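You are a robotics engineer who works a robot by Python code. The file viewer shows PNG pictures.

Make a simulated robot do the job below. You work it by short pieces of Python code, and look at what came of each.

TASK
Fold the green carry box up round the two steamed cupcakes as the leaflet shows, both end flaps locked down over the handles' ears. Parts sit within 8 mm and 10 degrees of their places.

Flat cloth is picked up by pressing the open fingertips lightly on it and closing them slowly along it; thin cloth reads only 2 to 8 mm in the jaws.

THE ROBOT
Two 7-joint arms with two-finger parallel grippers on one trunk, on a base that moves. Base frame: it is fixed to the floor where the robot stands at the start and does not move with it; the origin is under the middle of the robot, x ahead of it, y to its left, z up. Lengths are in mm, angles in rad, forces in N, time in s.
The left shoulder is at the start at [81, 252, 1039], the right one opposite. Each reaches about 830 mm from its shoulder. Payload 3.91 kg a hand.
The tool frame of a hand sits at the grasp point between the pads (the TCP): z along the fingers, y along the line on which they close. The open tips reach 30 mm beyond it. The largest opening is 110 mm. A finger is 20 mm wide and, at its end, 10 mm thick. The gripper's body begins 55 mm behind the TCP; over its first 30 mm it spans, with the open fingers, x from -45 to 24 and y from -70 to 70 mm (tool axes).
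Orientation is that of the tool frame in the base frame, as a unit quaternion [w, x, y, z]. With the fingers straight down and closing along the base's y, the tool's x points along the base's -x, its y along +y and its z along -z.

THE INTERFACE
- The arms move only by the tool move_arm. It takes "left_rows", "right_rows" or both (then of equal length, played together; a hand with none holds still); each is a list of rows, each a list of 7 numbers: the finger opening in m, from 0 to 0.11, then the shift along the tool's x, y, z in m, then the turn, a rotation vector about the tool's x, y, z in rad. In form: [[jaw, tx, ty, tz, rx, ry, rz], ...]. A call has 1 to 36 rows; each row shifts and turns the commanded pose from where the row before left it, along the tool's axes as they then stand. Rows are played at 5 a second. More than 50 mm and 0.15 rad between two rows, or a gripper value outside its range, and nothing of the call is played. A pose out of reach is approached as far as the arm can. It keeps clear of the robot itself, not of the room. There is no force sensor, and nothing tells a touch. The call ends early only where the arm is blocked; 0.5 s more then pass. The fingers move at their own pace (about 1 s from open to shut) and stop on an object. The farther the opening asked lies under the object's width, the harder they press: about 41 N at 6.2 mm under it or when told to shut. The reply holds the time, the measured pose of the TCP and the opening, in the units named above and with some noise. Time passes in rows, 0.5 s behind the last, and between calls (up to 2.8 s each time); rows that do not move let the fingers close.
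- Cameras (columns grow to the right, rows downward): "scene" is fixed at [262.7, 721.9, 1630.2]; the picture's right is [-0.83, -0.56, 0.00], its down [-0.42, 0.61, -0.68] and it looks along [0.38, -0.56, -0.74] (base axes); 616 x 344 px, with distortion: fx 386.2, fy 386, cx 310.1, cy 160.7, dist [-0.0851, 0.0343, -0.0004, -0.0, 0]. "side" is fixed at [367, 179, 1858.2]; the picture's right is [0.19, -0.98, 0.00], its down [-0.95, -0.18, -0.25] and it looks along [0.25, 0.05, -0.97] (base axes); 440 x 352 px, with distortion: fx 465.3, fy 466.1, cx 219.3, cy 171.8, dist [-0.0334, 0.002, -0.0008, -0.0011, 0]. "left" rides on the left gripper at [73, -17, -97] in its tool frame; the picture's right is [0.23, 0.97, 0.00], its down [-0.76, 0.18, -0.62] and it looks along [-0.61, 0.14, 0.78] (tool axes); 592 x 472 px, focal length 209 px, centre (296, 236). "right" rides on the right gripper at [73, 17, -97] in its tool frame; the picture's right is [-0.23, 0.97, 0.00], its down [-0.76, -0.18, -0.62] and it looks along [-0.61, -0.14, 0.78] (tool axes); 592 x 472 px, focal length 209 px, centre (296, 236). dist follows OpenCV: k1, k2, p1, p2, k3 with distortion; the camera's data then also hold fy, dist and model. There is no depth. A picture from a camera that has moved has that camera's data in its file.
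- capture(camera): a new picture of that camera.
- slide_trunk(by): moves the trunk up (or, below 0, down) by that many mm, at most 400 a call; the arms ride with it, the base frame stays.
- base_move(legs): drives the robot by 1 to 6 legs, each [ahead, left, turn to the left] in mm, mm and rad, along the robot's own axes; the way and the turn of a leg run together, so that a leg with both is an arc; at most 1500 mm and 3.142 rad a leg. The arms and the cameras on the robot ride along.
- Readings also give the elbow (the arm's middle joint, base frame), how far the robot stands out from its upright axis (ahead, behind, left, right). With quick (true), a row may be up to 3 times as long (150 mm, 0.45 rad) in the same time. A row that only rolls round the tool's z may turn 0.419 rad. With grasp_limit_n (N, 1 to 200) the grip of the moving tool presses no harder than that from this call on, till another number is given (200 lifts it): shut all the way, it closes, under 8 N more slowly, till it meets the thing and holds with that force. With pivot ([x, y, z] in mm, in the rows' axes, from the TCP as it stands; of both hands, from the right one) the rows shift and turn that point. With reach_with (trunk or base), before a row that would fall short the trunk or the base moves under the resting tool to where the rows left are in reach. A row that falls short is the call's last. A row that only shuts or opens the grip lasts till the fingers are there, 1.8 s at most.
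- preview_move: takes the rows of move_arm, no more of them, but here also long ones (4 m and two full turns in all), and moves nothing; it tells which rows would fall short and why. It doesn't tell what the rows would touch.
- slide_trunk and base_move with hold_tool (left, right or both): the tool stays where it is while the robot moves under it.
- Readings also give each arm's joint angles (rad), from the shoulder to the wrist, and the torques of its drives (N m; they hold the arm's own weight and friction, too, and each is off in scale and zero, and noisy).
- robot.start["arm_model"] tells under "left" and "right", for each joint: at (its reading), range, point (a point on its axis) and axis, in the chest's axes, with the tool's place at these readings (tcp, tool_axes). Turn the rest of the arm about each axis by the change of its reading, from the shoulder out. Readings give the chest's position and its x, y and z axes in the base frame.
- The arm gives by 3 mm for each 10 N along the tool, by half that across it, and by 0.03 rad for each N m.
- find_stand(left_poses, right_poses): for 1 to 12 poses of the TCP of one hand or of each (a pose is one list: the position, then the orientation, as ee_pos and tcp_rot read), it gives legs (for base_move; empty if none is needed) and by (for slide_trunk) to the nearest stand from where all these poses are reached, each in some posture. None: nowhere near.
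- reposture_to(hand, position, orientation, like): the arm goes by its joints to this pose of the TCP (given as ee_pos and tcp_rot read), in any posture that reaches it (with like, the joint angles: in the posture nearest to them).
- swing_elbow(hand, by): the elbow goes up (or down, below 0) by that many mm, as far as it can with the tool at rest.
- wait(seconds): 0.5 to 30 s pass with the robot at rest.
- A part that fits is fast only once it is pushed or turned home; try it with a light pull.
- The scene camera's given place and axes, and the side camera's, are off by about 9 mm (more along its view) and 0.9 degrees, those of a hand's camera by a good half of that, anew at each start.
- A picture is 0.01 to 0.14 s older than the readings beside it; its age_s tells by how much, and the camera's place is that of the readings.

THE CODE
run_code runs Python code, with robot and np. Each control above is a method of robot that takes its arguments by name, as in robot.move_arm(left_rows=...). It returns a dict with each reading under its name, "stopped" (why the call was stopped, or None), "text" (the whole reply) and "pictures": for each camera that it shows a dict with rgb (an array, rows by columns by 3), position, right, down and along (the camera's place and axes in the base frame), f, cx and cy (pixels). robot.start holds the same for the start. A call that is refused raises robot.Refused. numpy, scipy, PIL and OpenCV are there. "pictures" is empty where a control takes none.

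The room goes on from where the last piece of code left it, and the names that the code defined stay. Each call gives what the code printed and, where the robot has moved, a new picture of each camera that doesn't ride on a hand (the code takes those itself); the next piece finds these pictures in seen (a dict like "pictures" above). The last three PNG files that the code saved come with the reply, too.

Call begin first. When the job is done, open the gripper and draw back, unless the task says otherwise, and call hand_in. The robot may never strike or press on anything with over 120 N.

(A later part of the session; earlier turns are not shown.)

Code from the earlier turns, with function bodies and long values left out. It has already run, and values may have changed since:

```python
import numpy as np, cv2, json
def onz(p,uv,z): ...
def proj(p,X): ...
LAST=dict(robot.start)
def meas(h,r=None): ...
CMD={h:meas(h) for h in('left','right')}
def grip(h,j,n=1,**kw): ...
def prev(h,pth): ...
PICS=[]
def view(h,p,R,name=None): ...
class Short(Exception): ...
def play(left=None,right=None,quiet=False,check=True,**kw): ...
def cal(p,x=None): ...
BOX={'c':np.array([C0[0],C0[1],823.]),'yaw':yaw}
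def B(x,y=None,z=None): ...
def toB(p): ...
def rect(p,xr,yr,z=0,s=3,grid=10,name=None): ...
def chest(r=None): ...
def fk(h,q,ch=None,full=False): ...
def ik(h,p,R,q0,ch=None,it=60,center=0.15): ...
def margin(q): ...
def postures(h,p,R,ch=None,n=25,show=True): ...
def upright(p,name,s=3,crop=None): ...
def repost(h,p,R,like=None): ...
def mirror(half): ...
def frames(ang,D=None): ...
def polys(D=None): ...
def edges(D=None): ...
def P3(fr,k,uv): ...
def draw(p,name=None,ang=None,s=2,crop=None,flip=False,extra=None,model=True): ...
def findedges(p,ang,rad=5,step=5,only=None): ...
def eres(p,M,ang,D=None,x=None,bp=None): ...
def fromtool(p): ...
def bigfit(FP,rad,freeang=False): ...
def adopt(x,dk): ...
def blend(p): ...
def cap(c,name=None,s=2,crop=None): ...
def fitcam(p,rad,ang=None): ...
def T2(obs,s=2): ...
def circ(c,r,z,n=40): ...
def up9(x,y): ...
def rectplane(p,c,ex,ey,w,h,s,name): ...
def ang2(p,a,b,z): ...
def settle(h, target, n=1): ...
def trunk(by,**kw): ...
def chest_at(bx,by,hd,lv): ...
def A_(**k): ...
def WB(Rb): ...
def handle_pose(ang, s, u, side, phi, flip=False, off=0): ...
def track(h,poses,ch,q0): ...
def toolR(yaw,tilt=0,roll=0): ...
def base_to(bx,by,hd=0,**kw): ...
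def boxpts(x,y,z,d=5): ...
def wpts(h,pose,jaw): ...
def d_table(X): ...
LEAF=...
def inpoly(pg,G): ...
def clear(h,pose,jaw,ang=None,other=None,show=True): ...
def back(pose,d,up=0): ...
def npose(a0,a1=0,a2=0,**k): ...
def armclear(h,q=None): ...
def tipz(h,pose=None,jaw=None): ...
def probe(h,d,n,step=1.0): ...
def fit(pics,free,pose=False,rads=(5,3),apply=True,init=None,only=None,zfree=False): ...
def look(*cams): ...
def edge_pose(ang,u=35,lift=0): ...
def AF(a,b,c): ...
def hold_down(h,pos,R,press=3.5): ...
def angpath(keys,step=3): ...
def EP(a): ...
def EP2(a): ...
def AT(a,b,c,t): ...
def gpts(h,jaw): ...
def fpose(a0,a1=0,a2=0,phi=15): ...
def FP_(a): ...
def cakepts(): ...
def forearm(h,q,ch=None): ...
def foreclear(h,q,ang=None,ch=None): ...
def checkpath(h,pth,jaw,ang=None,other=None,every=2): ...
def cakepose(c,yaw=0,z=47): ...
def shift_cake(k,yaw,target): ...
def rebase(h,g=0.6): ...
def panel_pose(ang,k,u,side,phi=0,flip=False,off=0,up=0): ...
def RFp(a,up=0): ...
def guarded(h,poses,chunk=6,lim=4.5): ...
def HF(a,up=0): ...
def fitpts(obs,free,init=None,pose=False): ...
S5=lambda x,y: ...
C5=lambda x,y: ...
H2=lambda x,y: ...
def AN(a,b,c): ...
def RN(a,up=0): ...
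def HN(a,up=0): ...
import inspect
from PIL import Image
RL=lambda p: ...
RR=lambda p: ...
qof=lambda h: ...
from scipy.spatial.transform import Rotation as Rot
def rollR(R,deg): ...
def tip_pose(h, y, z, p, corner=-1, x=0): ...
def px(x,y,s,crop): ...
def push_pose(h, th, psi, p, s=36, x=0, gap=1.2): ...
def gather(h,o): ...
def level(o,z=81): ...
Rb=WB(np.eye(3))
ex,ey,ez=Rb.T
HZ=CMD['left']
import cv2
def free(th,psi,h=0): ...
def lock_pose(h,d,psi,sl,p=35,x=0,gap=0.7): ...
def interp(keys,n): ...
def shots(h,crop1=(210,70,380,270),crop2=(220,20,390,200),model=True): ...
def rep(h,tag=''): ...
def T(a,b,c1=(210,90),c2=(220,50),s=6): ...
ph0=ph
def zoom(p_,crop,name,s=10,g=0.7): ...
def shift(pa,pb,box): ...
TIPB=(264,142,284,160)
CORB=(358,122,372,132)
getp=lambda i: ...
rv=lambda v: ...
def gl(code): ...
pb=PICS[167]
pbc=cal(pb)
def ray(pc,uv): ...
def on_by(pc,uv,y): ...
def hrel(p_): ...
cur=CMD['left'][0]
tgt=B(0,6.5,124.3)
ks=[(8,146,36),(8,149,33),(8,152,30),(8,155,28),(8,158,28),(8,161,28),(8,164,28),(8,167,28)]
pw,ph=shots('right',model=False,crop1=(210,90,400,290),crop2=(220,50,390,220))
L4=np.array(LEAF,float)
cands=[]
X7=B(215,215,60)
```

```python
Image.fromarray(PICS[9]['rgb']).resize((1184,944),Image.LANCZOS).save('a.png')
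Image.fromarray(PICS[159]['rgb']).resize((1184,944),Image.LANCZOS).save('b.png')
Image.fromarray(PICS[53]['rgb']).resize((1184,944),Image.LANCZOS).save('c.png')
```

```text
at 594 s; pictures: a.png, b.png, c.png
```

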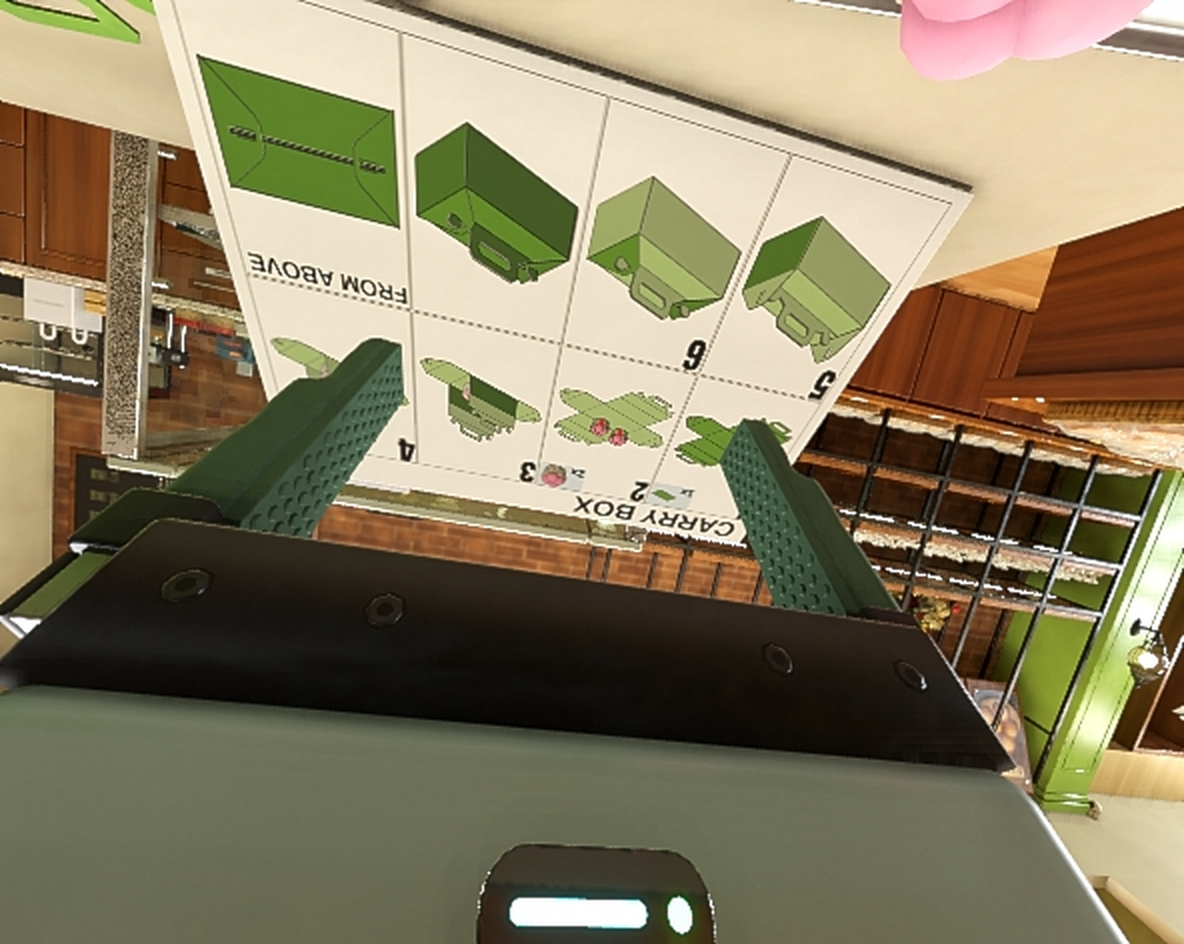

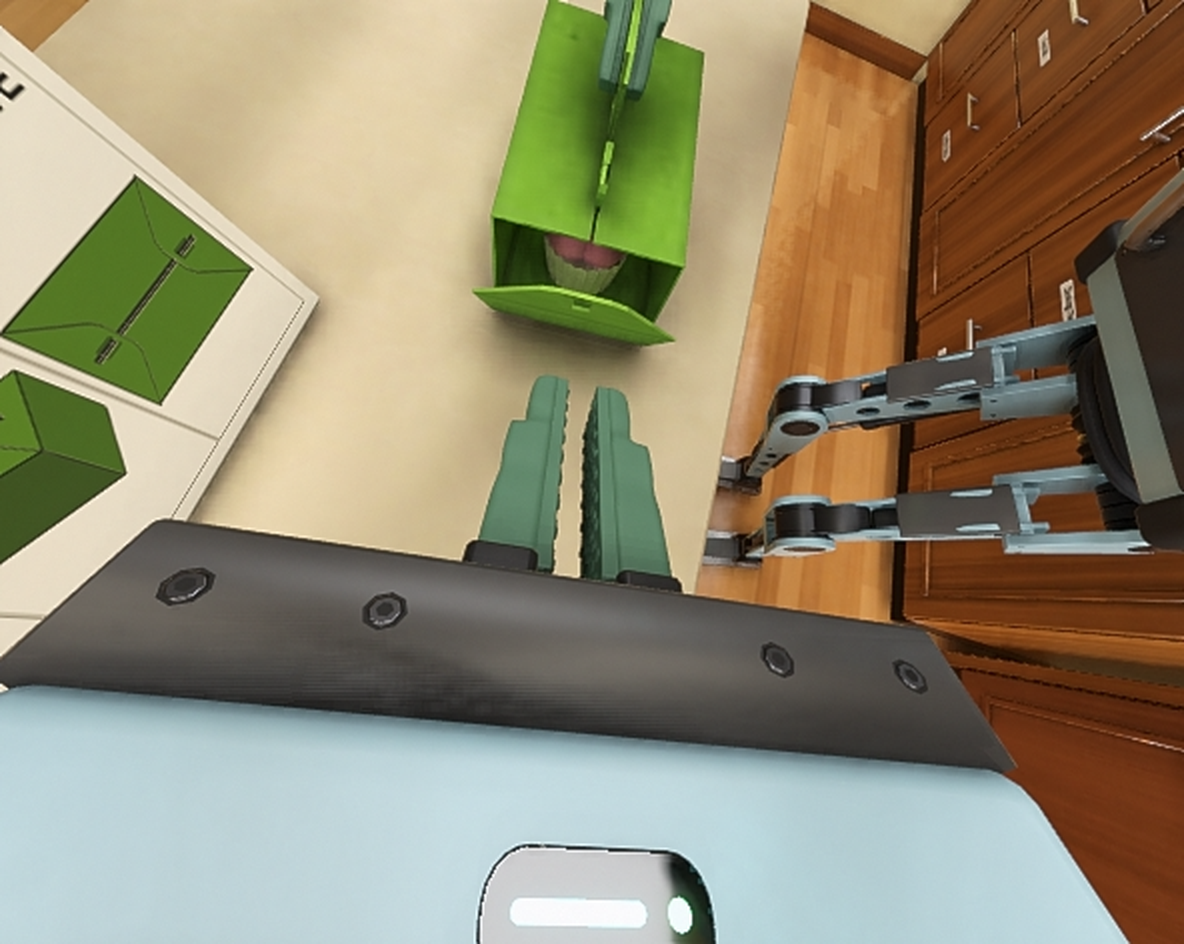

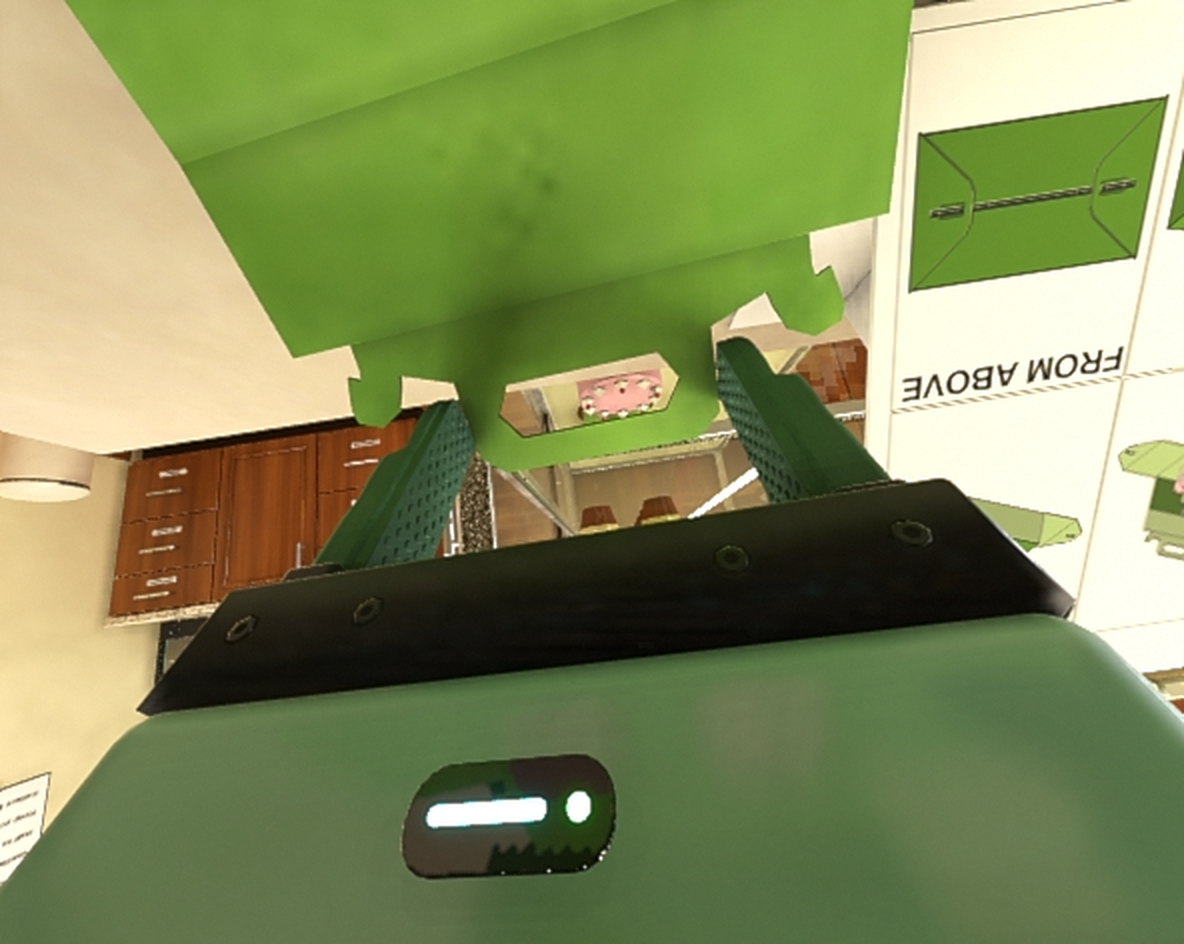

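```python
def warp(p_,quad,W,H,g=0.8):
    M=cv2.getPerspectiveTransform(np.float32([(0,0),(W,0),(W,H),(0,H)]),np.float32(quad))
    im=cv2.warpPerspective(p_['rgb'],M,(W,H),flags=cv2.INTER_CUBIC|cv2.WARP_INVERSE_MAP)
    return (255*(im/255.)**g).astype(np.uint8)
h2=lambda x,y:((x+0.5)/2-0.5,(y+0.5)/2-0.5)
a_=warp(PICS[9],[h2(697,377),h2(412,312),h2(400,33),h2(790,155)],1100,800)
Image.fromarray(a_).save('a.png')
b_=warp(PICS[159],[h2(2,335),h2(136,177),h2(252,269),h2(162,404)],1152,696)
Image.fromarray(b_).save('b.png')
c_=np.hstack([zoom(PICS[53],(345,105,435,185),None,s=7,g=1),zoom(PICS[53],(160,155,240,235),None,s=7,g=1)])
Image.fromarray(c_).save('c.png')
```

```text
at 594 s; pictures: a.png, b.png, c.png
```

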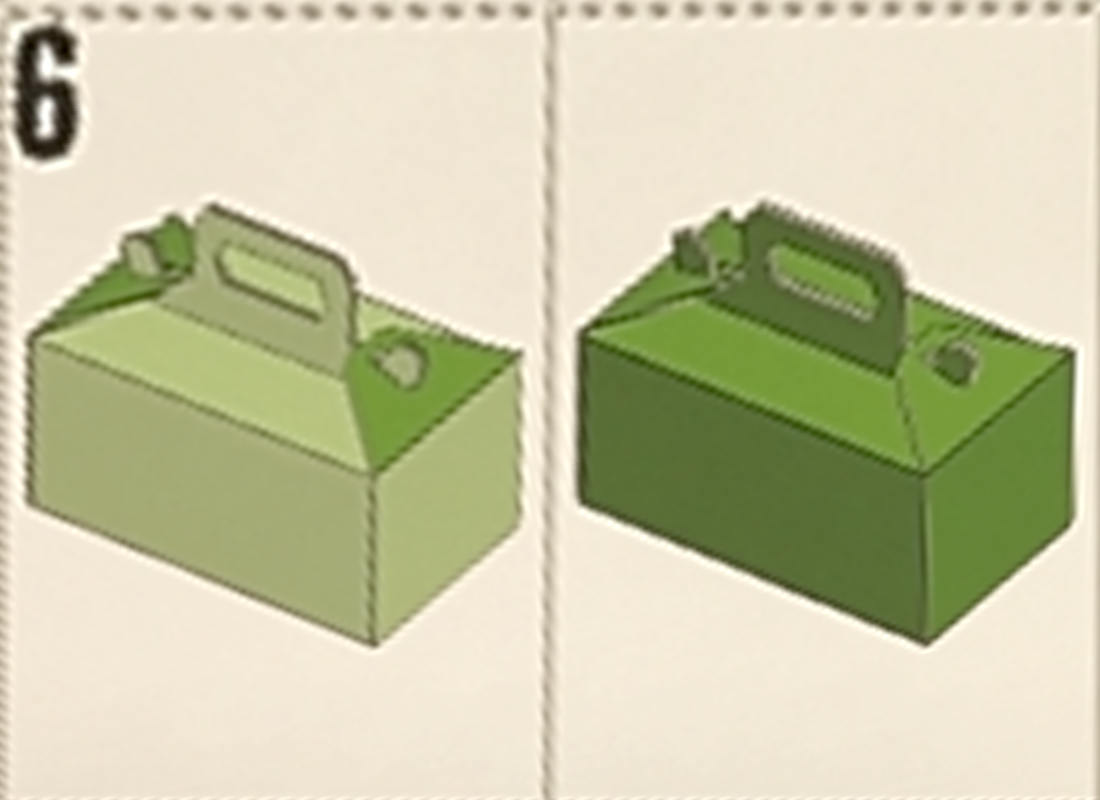

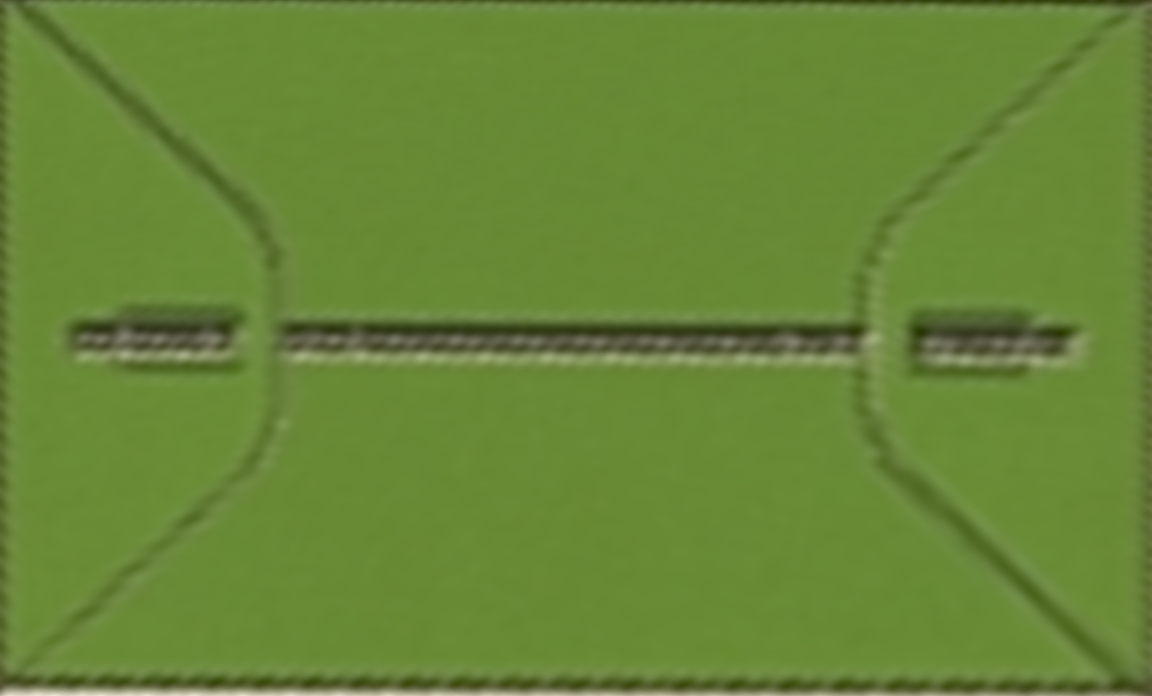

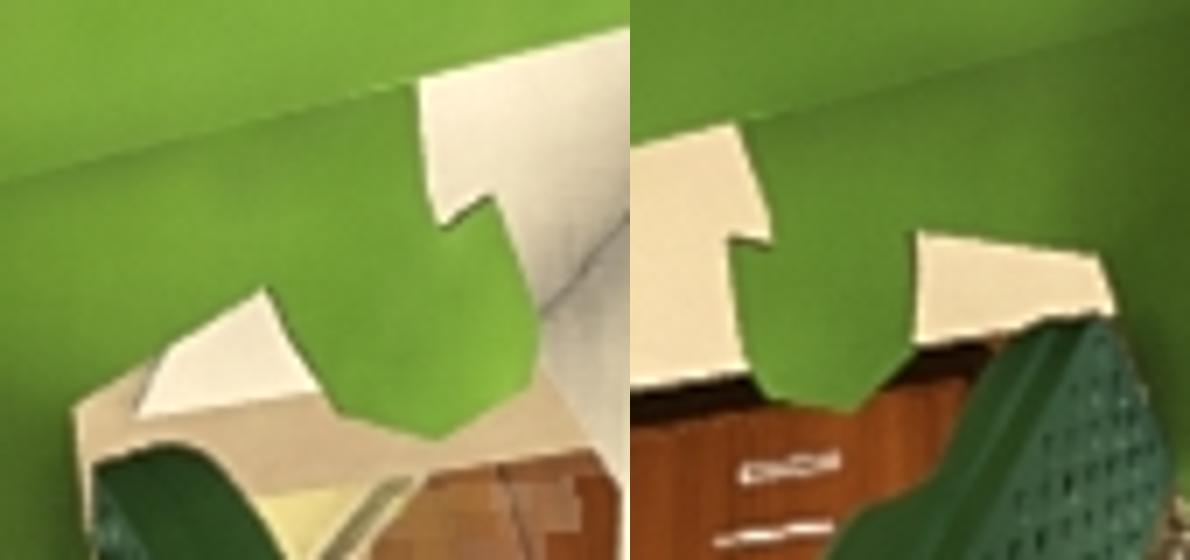

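```python
def roof_edges(p_,rows=range(150,255,3)):
    im=p_['rgb'].astype(float); g=im[:,:,2]/(im[:,:,1]+1)
    out=[[],[]]
    for y in rows:
        r=g[y]; m=np.where(r[170:400]<0.5)[0]+170
        for j,x0 in enumerate((m.min(),m.max())):
            sgn=1 if j==0 else -1
            ch=im[y,:,2]; bg=np.mean([ch[x0-sgn*k] for k in (5,6,7)]); fg=np.mean([ch[x0+sgn*k] for k in (4,5,6)])
            fr=sum((ch[x0+sgn*k]-fg)/(bg-fg) for k in range(-4,4))
            out[j].append((x0-sgn*4.5+sgn*fr,y))
    return [np.array(o) for o in out]
def roof_h(p_,ref):
    # rays in the frame of the reference picture; find the depth at which the edges lie the right width apart
    E=roof_edges(p_); ms=[]
    for e_ in E:
        pts=np.array([toB(onz(ref,uv,BOX['c'][2]+81)) for uv in e_]); ms.append(np.median(pts[:,0]))
    return ms
cz=toB(pbc['position'])[2]-81; cxb=toB(pbc['position'])[0]
m0=roof_h(pb,pbc); w0=abs(m0[0]-m0[1]); print(m0,w0,cz)
def hh(p_,ref=None,w=None):
    ref=ref or pbc; w=w or w0
    m=roof_h(p_,ref); wv=abs(m[0]-m[1]); h=0
    for _ in range(5): h=cz*((w-2*(54.5-np.sqrt(54.5**2-h*h)))/wv-1)
    return round(h,2), round(cxb+((m[0]+m[1])/2-cxb)*(cz+h)/cz-(m0[0]+m0[1])/2,2)
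for i in (167,171,173,176,178,180,182,184,186,190,193,194,197,201,204,206,208,209,212,216,220,222):
    p_=PICS[i]; tp,tR=p_['tool']
    rr_=Rot.from_matrix(Rb.T@tR@(Rb.T@pb['tool'][1]).T).as_rotvec(degrees=True)
    print(i,np.round(toB(tp)-toB(pb['tool'][0]),1),np.round(rr_,2),'h, sway',hh(p_))
```

```text
[np.float64(56.81339308817962), np.float64(-55.87590516552345)] 112.68929825370307 162.27134228419834
167 [0. 0. 0.] [0. 0. 0.] h, sway (np.float64(0.0), np.float64(0.0))
171 [-1.9  1.1  0.6] [-0.08 -0.    0.17] h, sway (np.float64(-0.59), np.float64(-0.05))
173 [-0.4  0.9  1.6] [-0.01 -0.09  0.21] h, sway (np.float64(-0.44), np.float64(-0.03))
176 [0.9 0.8 0.1] [-0.01 -0.09  0.21] h, sway (np.float64(-1.14), np.float64(-0.03))
178 [ 2.   2.2 -1.5] [ 0.1  -0.06  0.1 ] h, sway (np.float64(-3.47), np.float64(-0.01))
180 [0.1 3.1 0.1] [-0.01 -0.09  0.21] h, sway (np.float64(-0.07), np.float64(-0.02))
182 [0.2 3.3 0.2] [-0.01 -0.09  0.21] h, sway (np.float64(-0.14), np.float64(-0.02))
184 [0.  3.3 0.1] [-0.01 -0.09  0.21] h, sway (np.float64(-0.08), np.float64(-0.02))
186 [-1.8  2.2  1.5] [-0.01 -0.09  0.21] h, sway (np.float64(-0.12), np.float64(-0.04))
190 [-1.8  1.7  1.5] [-0.01 -0.09  0.21] h, sway (np.float64(-0.08), np.float64(-0.03))
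193 [-0.7  3.  -0.2] [ 0.2   0.09 -0.14] h, sway (np.float64(-0.12), np.float64(-0.03))
194 [0.7 1.5 2.5] [ 0.68  0.12 -0.1 ] h, sway (np.float64(-0.18), np.float64(-0.04))
197 [1.5 3.1 3. ] [ 0.83 -0.03  0.03] h, sway (np.float64(-0.04), np.float64(-0.02))
201 [1.6 2.5 3.5] [ 0.6  -0.14  0.1 ] h, sway (np.float64(0.07), np.float64(-0.0))
204 [-0.3  1.4  3.2] [ 0.07 -0.02  0.18] h, sway (np.float64(0.24), np.float64(0.02))
206 [-0.3  1.4  3.2] [ 0.07 -0.02  0.18] h, sway (np.float64(0.18), np.float64(0.02))
208 [-0.2  1.6  3.9] [-0.35 -0.06  0.13] h, sway (np.float64(3.22), np.float64(0.04))
209 [-1.3  2.9 -0.9] [-0.31 -0.11  0.25] h, sway (np.float64(-2.44), np.float64(-0.03))
212 [-1.5  2.8 -1.2] [-0.31 -0.11  0.25] h, sway (np.float64(-2.62), np.float64(-0.03))
216 [-0.4  1.8 -2. ] [-0.33  0.02 -0.08] h, sway (np.float64(-2.77), np.float64(-0.08))
220 [ 2.1  2.4 -2.4] [-0.27  0.12 -0.02] h, sway (np.float64(-2.7), np.float64(-0.04))
222 [ 2.1  2.4 -2.4] [-0.27  0.12 -0.02] h, sway (np.float64(-2.76), np.float64(-0.06))
at 594 s; pictures: none, as the robot has not moved
```

```python
def st(tag):
    global ph
    rep('right',tag); ph=cap('left')
    rr_=Rot.from_matrix(Rb.T@ph['tool'][1]@(Rb.T@pb['tool'][1]).T).as_rotvec(degrees=True)
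    print('    h',hh(ph)[0],'pitch',np.round(rr_[0],2),'tip',shift(ph0,ph,TIPB),'hinge',shift(ph0,ph,CORB))
print(toB(CMD['left'][0]),toB(CMD['right'][0]))
play(right=[(CMD['right'][0]-ey*d_,CMD['right'][1],0.016) for d_ in (3,6,8)],quiet=True); st('out')
for i in range(6):
    play(right=[(CMD['right'][0]+ez*1.0,CMD['right'][1],0.016)],left=[(CMD['left'][0]+ez*1.3,HZ[1],0.0)],quiet=True); st(i)
pw,ph=shots('right',model=False,crop1=(210,90,400,290),crop2=(220,50,390,220))
```

```text
[  1.5   6.5 123.6] [ -0.   -82.7  113.76]
out holder [  2.2   7.  124.1] work [  0.4 -89.1 116.7] err [0.4 1.6 3. ] [17.   2.3  6.2  1.6]
pic 223 left
    h -2.75 pitch -0.27 tip (-0.25, -3.0, 0.82) hinge (0.5, -5.5, 0.97)
0 holder [  2.    6.9 124.1] work [  0.4 -89.3 116.8] err [0.4 1.4 2.1] [17.5  3.1  7.   1.4]
pic 224 left
    h -2.78 pitch -0.32 tip (-0.125, -2.875, 0.84) hinge (0.375, -5.5, 0.98)
1 holder [  1.8   5.6 125.5] work [ -0.6 -91.8 117.4] err [-0.6 -1.1  1.7] [19.3  2.1  7.8  1. ]
pic 225 left
    h -2.5 pitch 0.1 tip (-0.75, -4.375, 0.8) hinge (0.375, -5.25, 0.97)
2 holder [  0.9   6.3 127. ] work [  0.3 -91.3 118.1] err [ 0.3 -0.6  1.4] [18.4  2.6  8.   1.4]
pic 226 left
    h -1.04 pitch -0.04 tip (0.0, -5.125, 0.9) hinge (-0.375, -4.125, 0.98)
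3 holder [  1.    6.3 127.3] work [  0.4 -91.3 118.2] err [ 0.4 -0.6  0.5] [18.4  2.3  7.4  1.6]
pic 227 left
    h -0.98 pitch 0.05 tip (0.25, -5.0, 0.89) hinge (-0.375, -4.125, 0.98)
4 holder [  0.6   7.  129.6] work [ -0.  -91.  120.7] err [-0.  -0.3  2. ] [17.6  2.5  7.4  1.8]
pic 228 left
    h -0.97 pitch 0.18 tip (-0.125, -4.5, 0.88) hinge (-0.5, -4.0, 0.99)
5 holder [  1.2   7.  130.8] work [ -0.  -91.  121.1] err [-0.  -0.3  1.4] [18.1  2.   7.3  1.4]
pic 229 left
    h -0.93 pitch 0.09 tip (-0.25, -3.25, 0.84) hinge (-0.625, -3.875, 0.98)
pic 230 right
pic 231 left
at 598 s; pictures: scene, side, w.png, h.png
```

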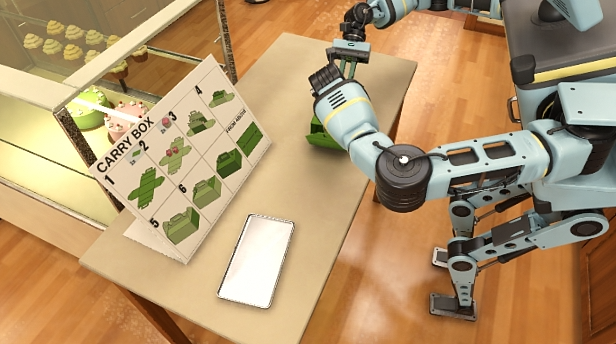

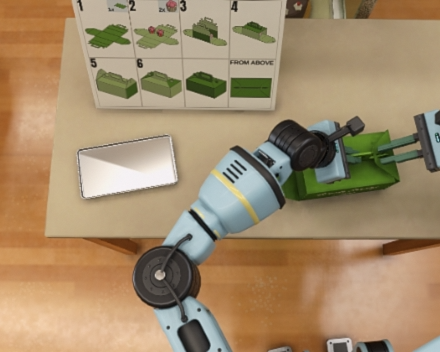

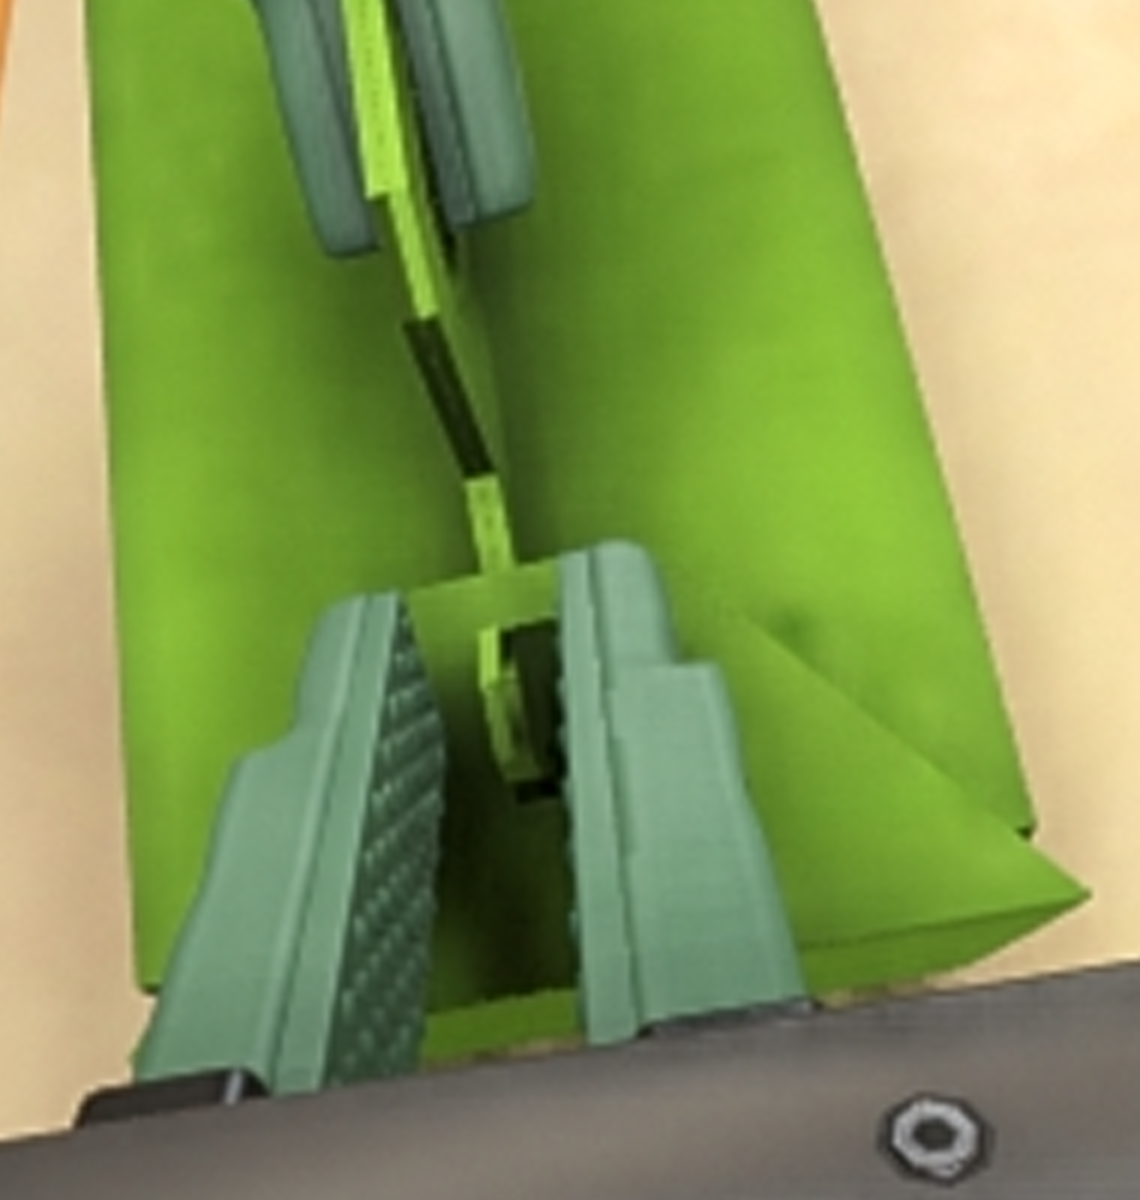

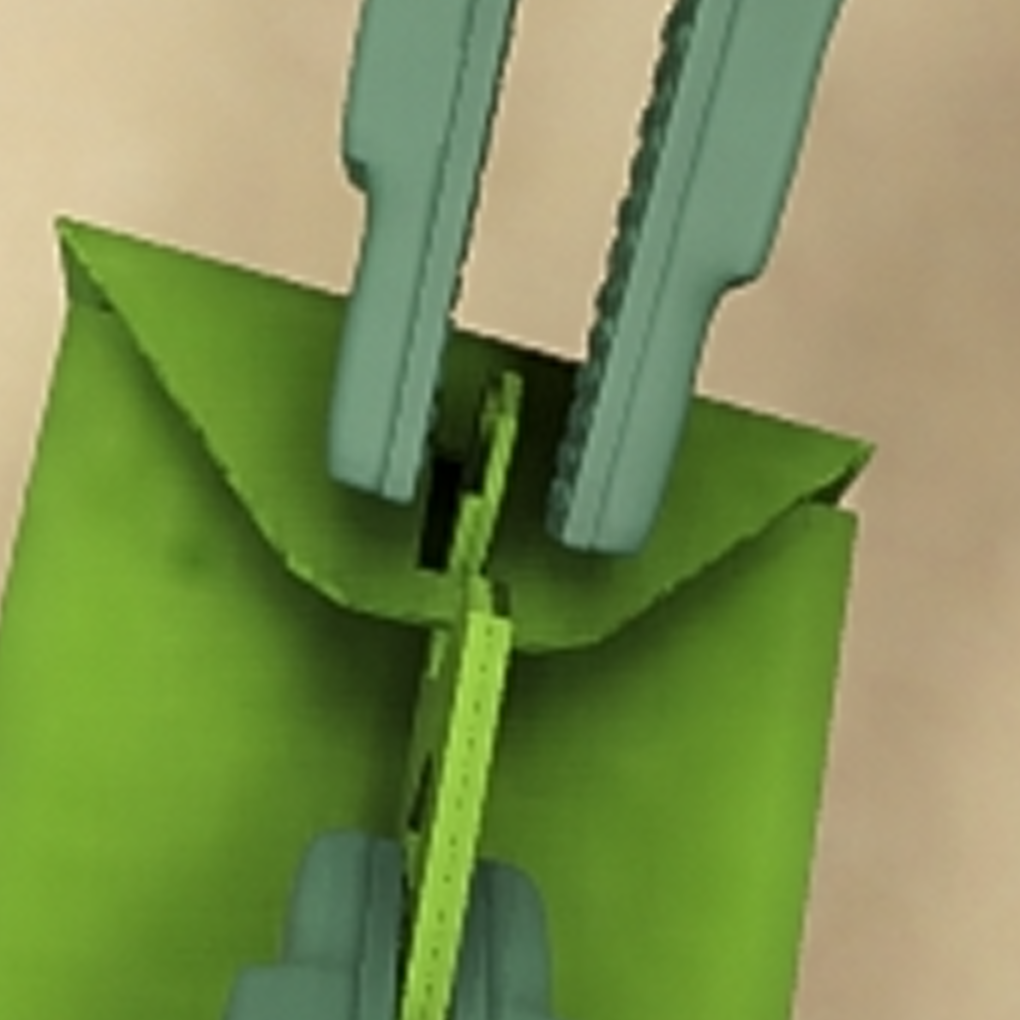

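```python
s1=[cap('scene') for _ in range(3)]; d1=[cap('side') for _ in range(3)]
a=T((1090,893),(58,215)); c=T((1033,828),(68,300))
print(np.round(LAST['left_joint torques'],1), LAST['chest position'])
for i in range(3):
    play(right=[(CMD['right'][0]-ez*0.8,CMD['right'][1],0.016)],left=[(CMD['left'][0]-ez*1.3,HZ[1],0.0)],quiet=True); st(i)
print(np.round(LAST['left_joint torques'],1), LAST['chest position'])
s2=[cap('scene') for _ in range(3)]; d2=[cap('side') for _ in range(3)]
avg=lambda L:{'rgb':np.mean([p_['rgb'] for p_ in L],0).astype(np.uint8)}
print('scene left wall',shift(avg(s1),avg(s2),(305,120,330,150)),'holder wrist',shift(avg(s1),avg(s2),(310,65,345,100)),'table',shift(avg(s1),avg(s2),(215,210,295,300)))
print('side box',shift(avg(d1),avg(d2),(375,175,402,200)),'side left wall',shift(avg(d1),avg(d2),(283,180,305,205)),'holder',shift(avg(d1),avg(d2),(300,125,345,175)))
Image.fromarray(np.hstack([zoom(avg(s1),(295,100,365,165),None,s=8,g=1),zoom(avg(s2),(295,100,365,165),None,s=8,g=1)])).save('a.png')
```

```text
pic 232 scene
pic 233 scene
pic 234 scene
pic 235 side
pic 236 side
pic 237 side
[-48.9  -1.2 456.6] [191.7, 188.9]
[-71.   15.  558.5] [245.5, 230.7]
[20.1  0.   9.8  1.3  0.8  0.8 -0.1] [189.9, -195.5, 1142.7]
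0 holder [  0.9   7.2 130.5] work [  0.1 -91.2 121. ] err [ 0.1 -0.5  2.1] [17.9  1.3  7.4  1.8]
pic 238 left
    h -0.84 pitch 0.07 tip (-1.125, -4.625, 0.84) hinge (-0.625, -3.875, 0.98)
1 holder [  1.2   7.3 129.7] work [  1.3 -90.6 119.2] err [1.3 0.1 1.1] [17.9  1.5  8.1  1.4]
pic 239 left
    h -0.88 pitch 0.07 tip (-0.125, -4.75, 0.86) hinge (-0.5, -3.5, 0.98)
2 holder [  0.    6.4 127.5] work [  0.3 -91.7 119. ] err [ 0.3 -1.   1.7] [17.5  1.8  7.7  1.4]
pic 240 left
    h -0.92 pitch 0.05 tip (-0.5, -4.375, 0.81) hinge (-0.5, -3.375, 0.98)
[19.4  0.2  9.1  1.2  0.5  0.8 -0. ] [190.0, -195.5, 1142.7]
pic 241 scene
pic 242 scene
pic 243 scene
pic 244 side
pic 245 side
pic 246 side
scene left wall (-0.25, 0.625, 0.99) holder wrist (-0.125, 1.0, 0.99) table (0.0, 0.0, 1.0)
side box (-0.375, 0.125, 1.0) side left wall (0.0, 0.125, 0.99) holder (-0.375, 0.25, 1.0)
at 600 s; pictures: scene, side, a.png
```

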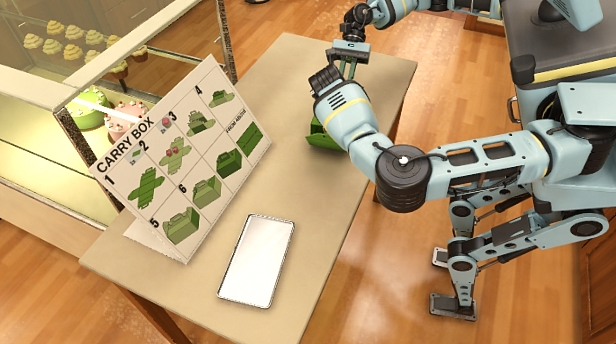

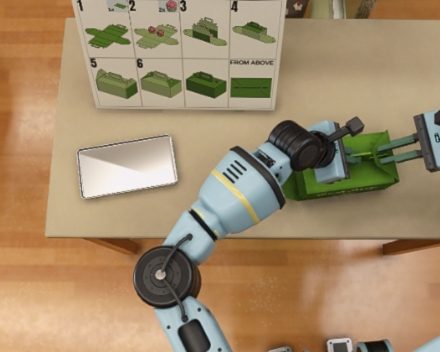

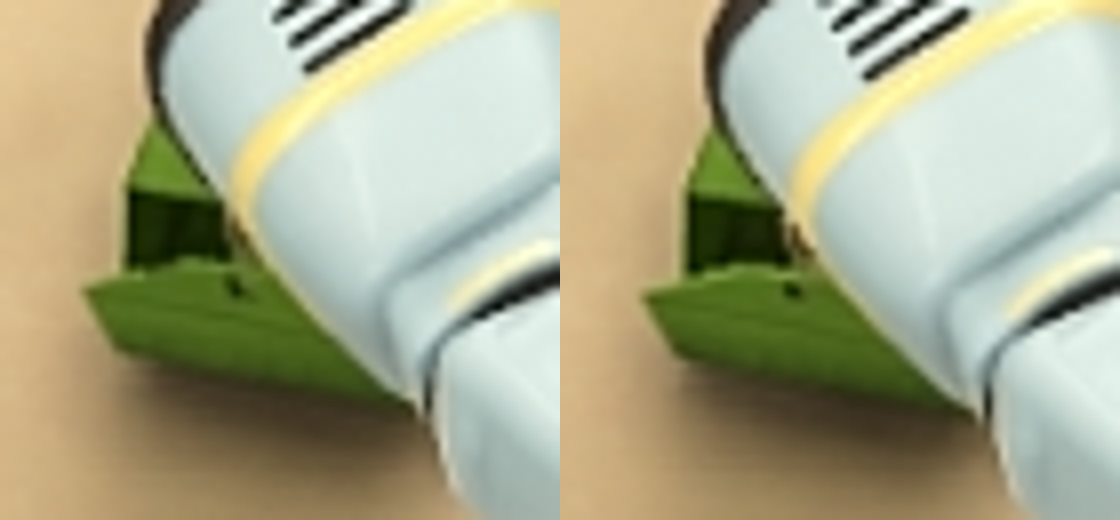

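```python
print('hanging',hh(PICS[169]))
print(CORB,TIPB)
pw=cap('right'); ph=cap('left')
Image.fromarray(pw['rgb']).resize((1184,944),Image.LANCZOS).save('a.png')
Image.fromarray(PICS[169]['rgb']).crop((200,60,400,260)).resize((1000,1000),Image.LANCZOS).save('b.png')
```

```text
code135:23: RuntimeWarning: invalid value encountered in sqrt
  for _ in range(5): h=cz*((w-2*(54.5-np.sqrt(54.5**2-h*h)))/wv-1)
hanging (np.float64(nan), np.float64(nan))
(358, 122, 372, 132) (264, 142, 284, 160)
pic 247 right
pic 248 left
at 600 s; pictures: a.png, b.png
```

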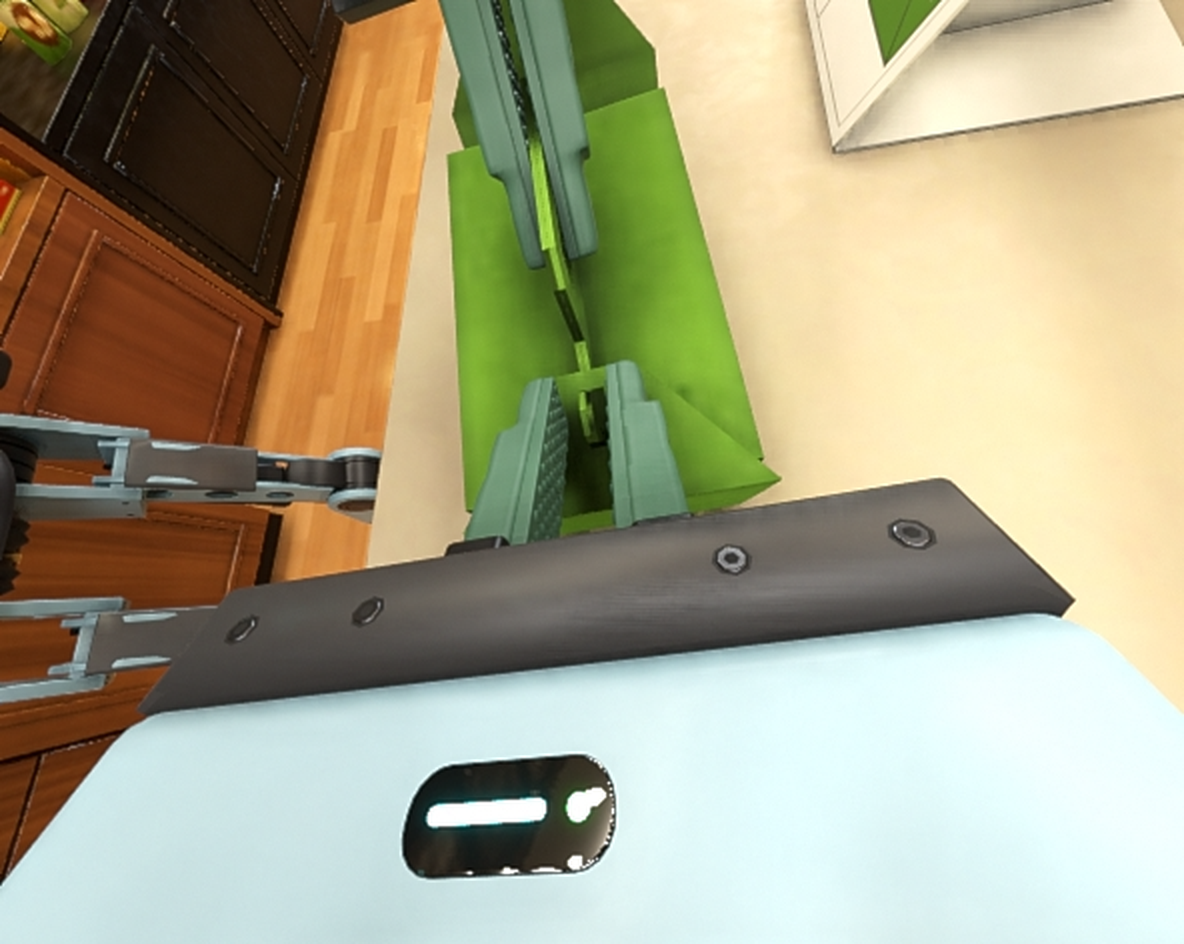

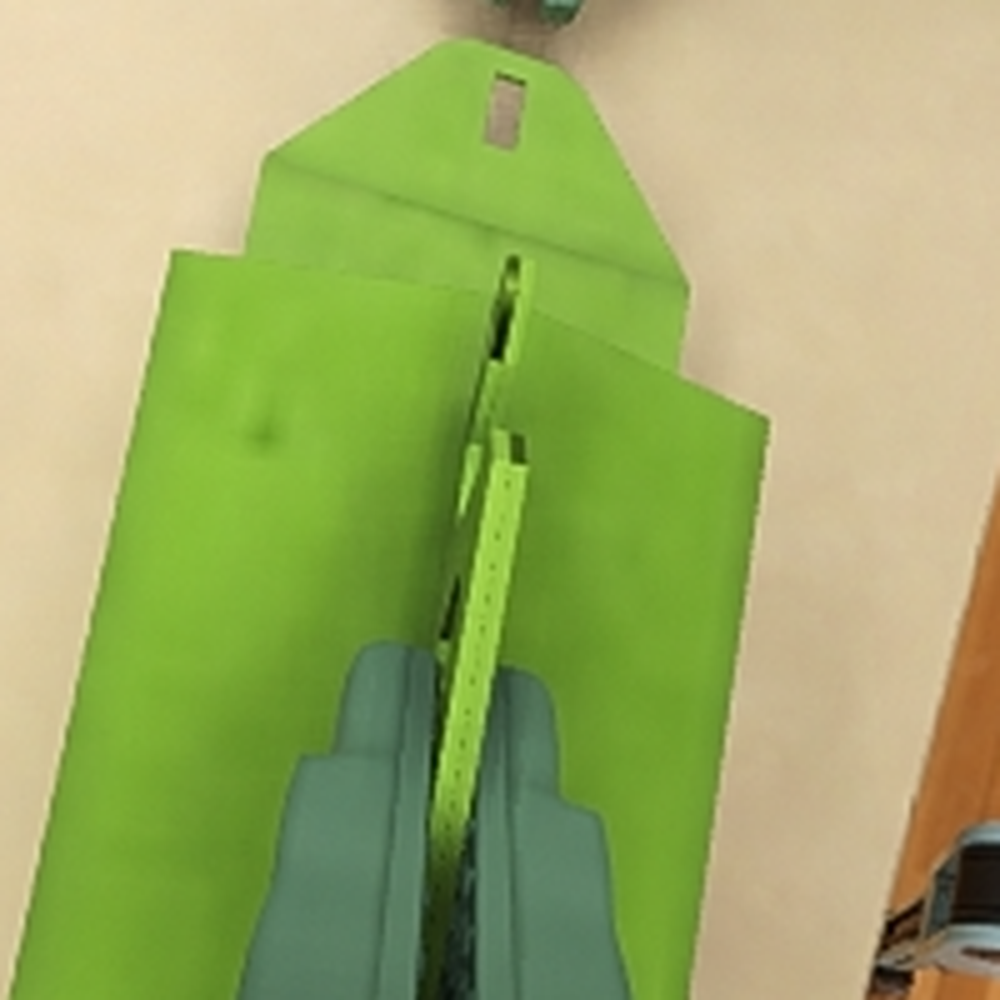

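```python
for k in [(8,158,31),(8,152,31),(8,146,31),(7,140,31)]:
    play(right=[(*lock_pose('right',*k),0.016)],quiet=True); st(k[1])
def set_h(target,tol=0.35,n=6):
    for i in range(n):
        ph_=cap('left'); h_=hh(ph_)[0]; print('   h',h_,np.round(toB(meas('left')[0]),1))
        if abs(h_-target)<tol: break
        play(left=[(CMD['left'][0]+ez*np.clip((target-h_)*0.8,-1.5,1.5),HZ[1],0.0)],quiet=True)
set_h(1.6)
pw,ph=shots('right',model=False,crop1=(210,90,400,290),crop2=(220,50,390,220))
```

```text
158 holder [ -0.8   7.8 128.4] work [ -0.4 -92.1 122.3] err [-0.4  1.3  1.4] [18.2  2.1  7.7  1.1]
pic 249 left
    h 0.9 pitch -0.27 tip (3.75, -8.0, 0.67) hinge (-1.5, -2.75, 0.97)
152 holder [ -0.7   7.9 127.9] work [  1.4 -96.2 124.2] err [ 1.4 -1.4  0.4] [19.   1.6  8.4  0.8]
pic 250 left
    h 0.43 pitch -0.37 tip (6.375, 2.875, 0.3) hinge (-1.25, -3.0, 0.97)
146 holder [ -0.3   7.3 128.2] work [  2.1 -96.2 127.3] err [2.1 0.3 0.7] [18.4  2.   8.   1.4]
pic 251 left
    h 0.4 pitch -0.37 tip (6.25, 2.875, 0.3) hinge (-1.25, -3.125, 0.97)
140 holder [ -0.3   7.3 128.1] work [  0.3 -96.2 130.2] err [0.3 1.3 1. ] [18.7  2.2  8.   1. ]
pic 252 left
    h 0.39 pitch -0.37 tip (5.875, 3.125, 0.26) hinge (-1.25, -3.125, 0.98)
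pic 253 left
   h 0.3 [ -0.3   7.3 128.1]
pic 254 left
   h 1.0 [  0.5   7.1 129.1]
pic 255 left
   h 1.29 [  0.5   7.1 129.3]
pic 256 right
pic 257 left
at 603 s; pictures: scene, side, w.png, h.png
```

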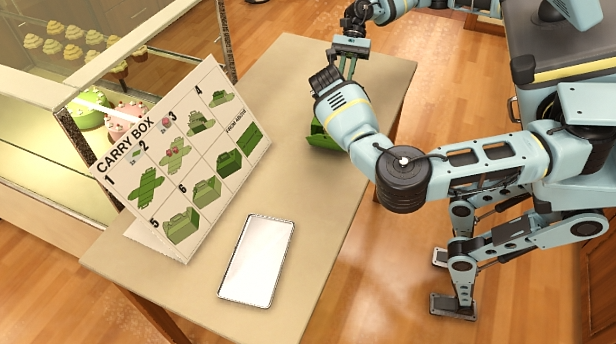

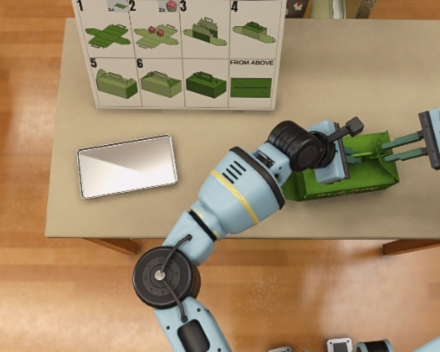

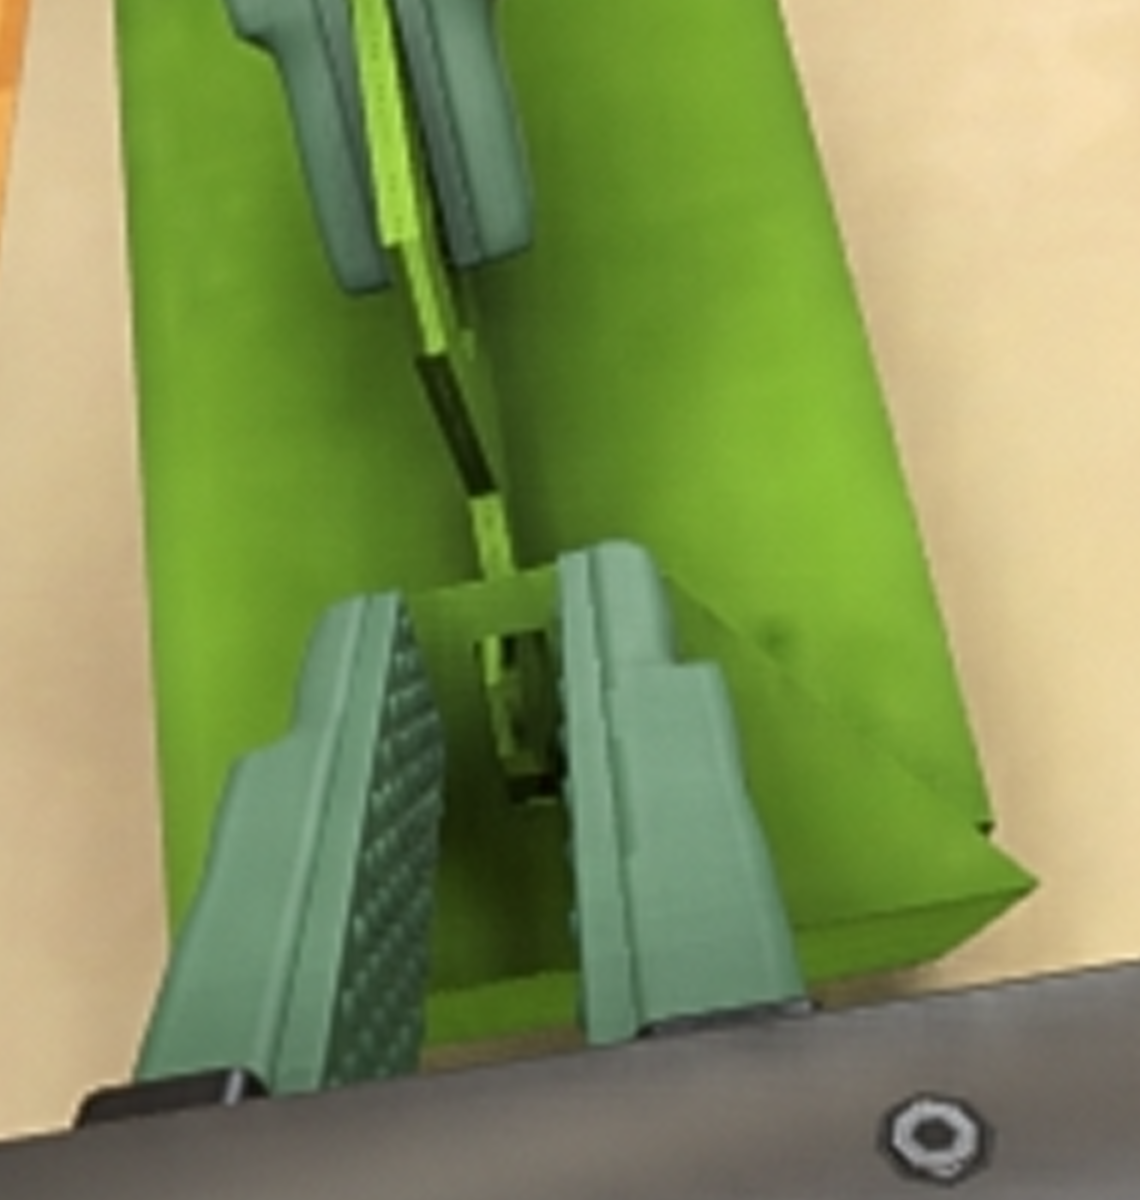

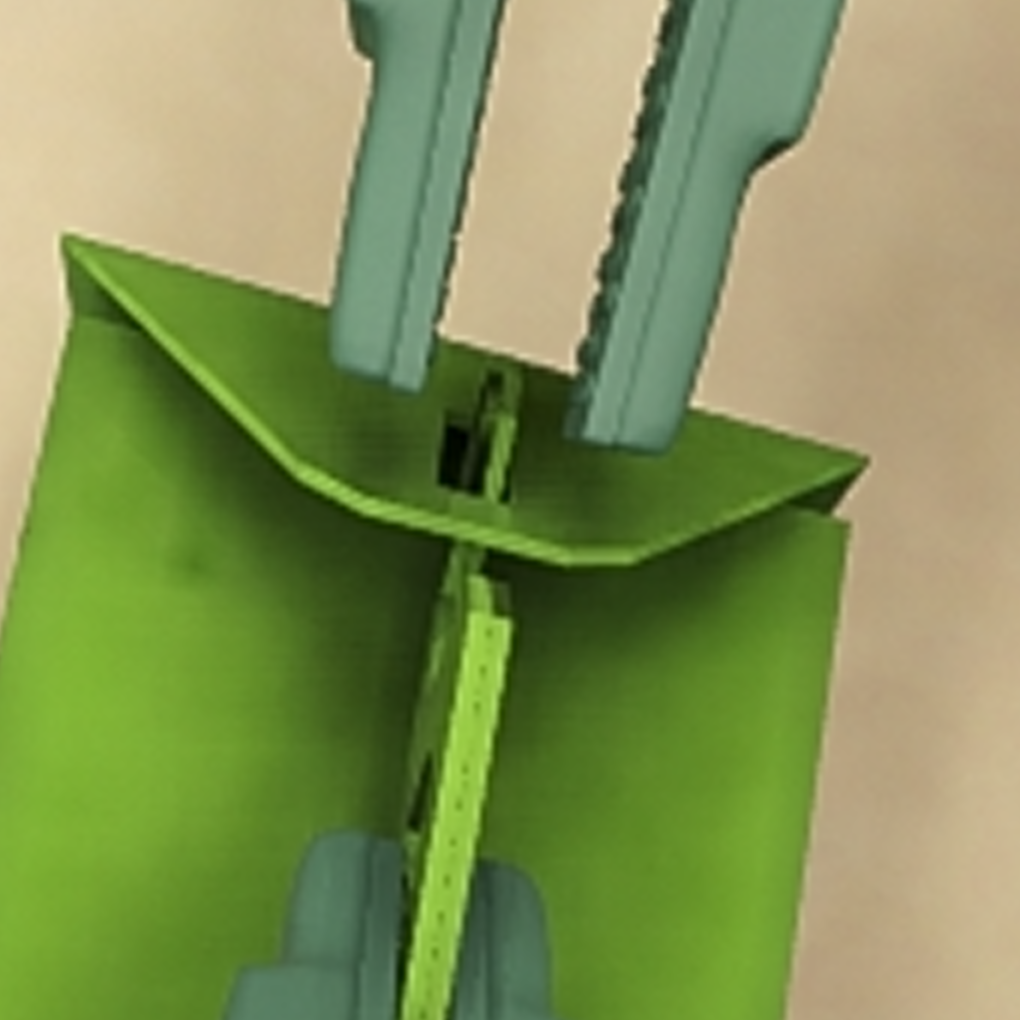

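```python
set_h(2.1)
for k in [(8,146,30),(8,152,29),(8,156,29),(8,159,29),(8,161,29),(8,163,29)]:
    play(right=[(*lock_pose('right',*k),0.016)],quiet=True); st(k[1])
pw,ph=shots('right',model=False,crop1=(210,90,400,290),crop2=(220,50,390,220))
```

```text
pic 258 left
   h 1.24 [  0.5   7.1 129.3]
pic 259 left
   h 2.21 [  0.4   6.4 130.8]
146 holder [  0.4   6.4 130.9] work [  0.1 -98.1 127.9] err [ 0.1 -0.7  1.9] [18.   1.5  8.4  1.8]
pic 260 left
    h 2.25 pitch -0.2 tip (6.25, 3.5, 0.29) hinge (-2.375, -0.625, 0.96)
152 holder [  0.4   6.4 130.9] work [  1.5 -96.6 123.7] err [ 1.5 -0.1  0.8] [17.6  2.1  7.9  1. ]
pic 261 left
    h 2.28 pitch -0.2 tip (6.125, 4.5, 0.28) hinge (-2.375, -0.875, 0.98)
156 holder [  0.4   6.4 130.9] work [  0.2 -95.5 122.9] err [0.2 0.1 1.8] [17.4  1.6  7.7  1.6]
pic 262 left
    h 2.31 pitch -0.2 tip (8.0, -8.0, 0.39) hinge (-2.375, -0.625, 0.97)
159 holder [  0.4   6.4 130.9] work [  0.3 -96.2 122.6] err [ 0.3 -1.2  2.9] [17.7  1.6  7.4  1.2]
pic 263 left
    h 2.46 pitch -0.2 tip (4.625, -8.0, 0.62) hinge (-2.375, -1.0, 0.97)
161 holder [  0.4   6.4 130.9] work [  0.7 -94.9 120.1] err [ 0.7 -0.2  1.3] [17.2  2.8  7.7  1.2]
pic 264 left
    h 2.39 pitch -0.2 tip (-0.25, -8.0, 0.82) hinge (-2.375, -0.875, 0.98)
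163 holder [  0.4   6.4 130.9] work [  0.4 -95.8 119.9] err [ 0.4 -1.5  2.1] [17.4  2.2  6.9  1.2]
pic 265 left
    h 2.38 pitch -0.2 tip (-0.125, -6.0, 0.8) hinge (-2.5, -0.75, 0.99)
pic 266 right
pic 267 left
at 607 s; pictures: scene, side, w.png, h.png
```

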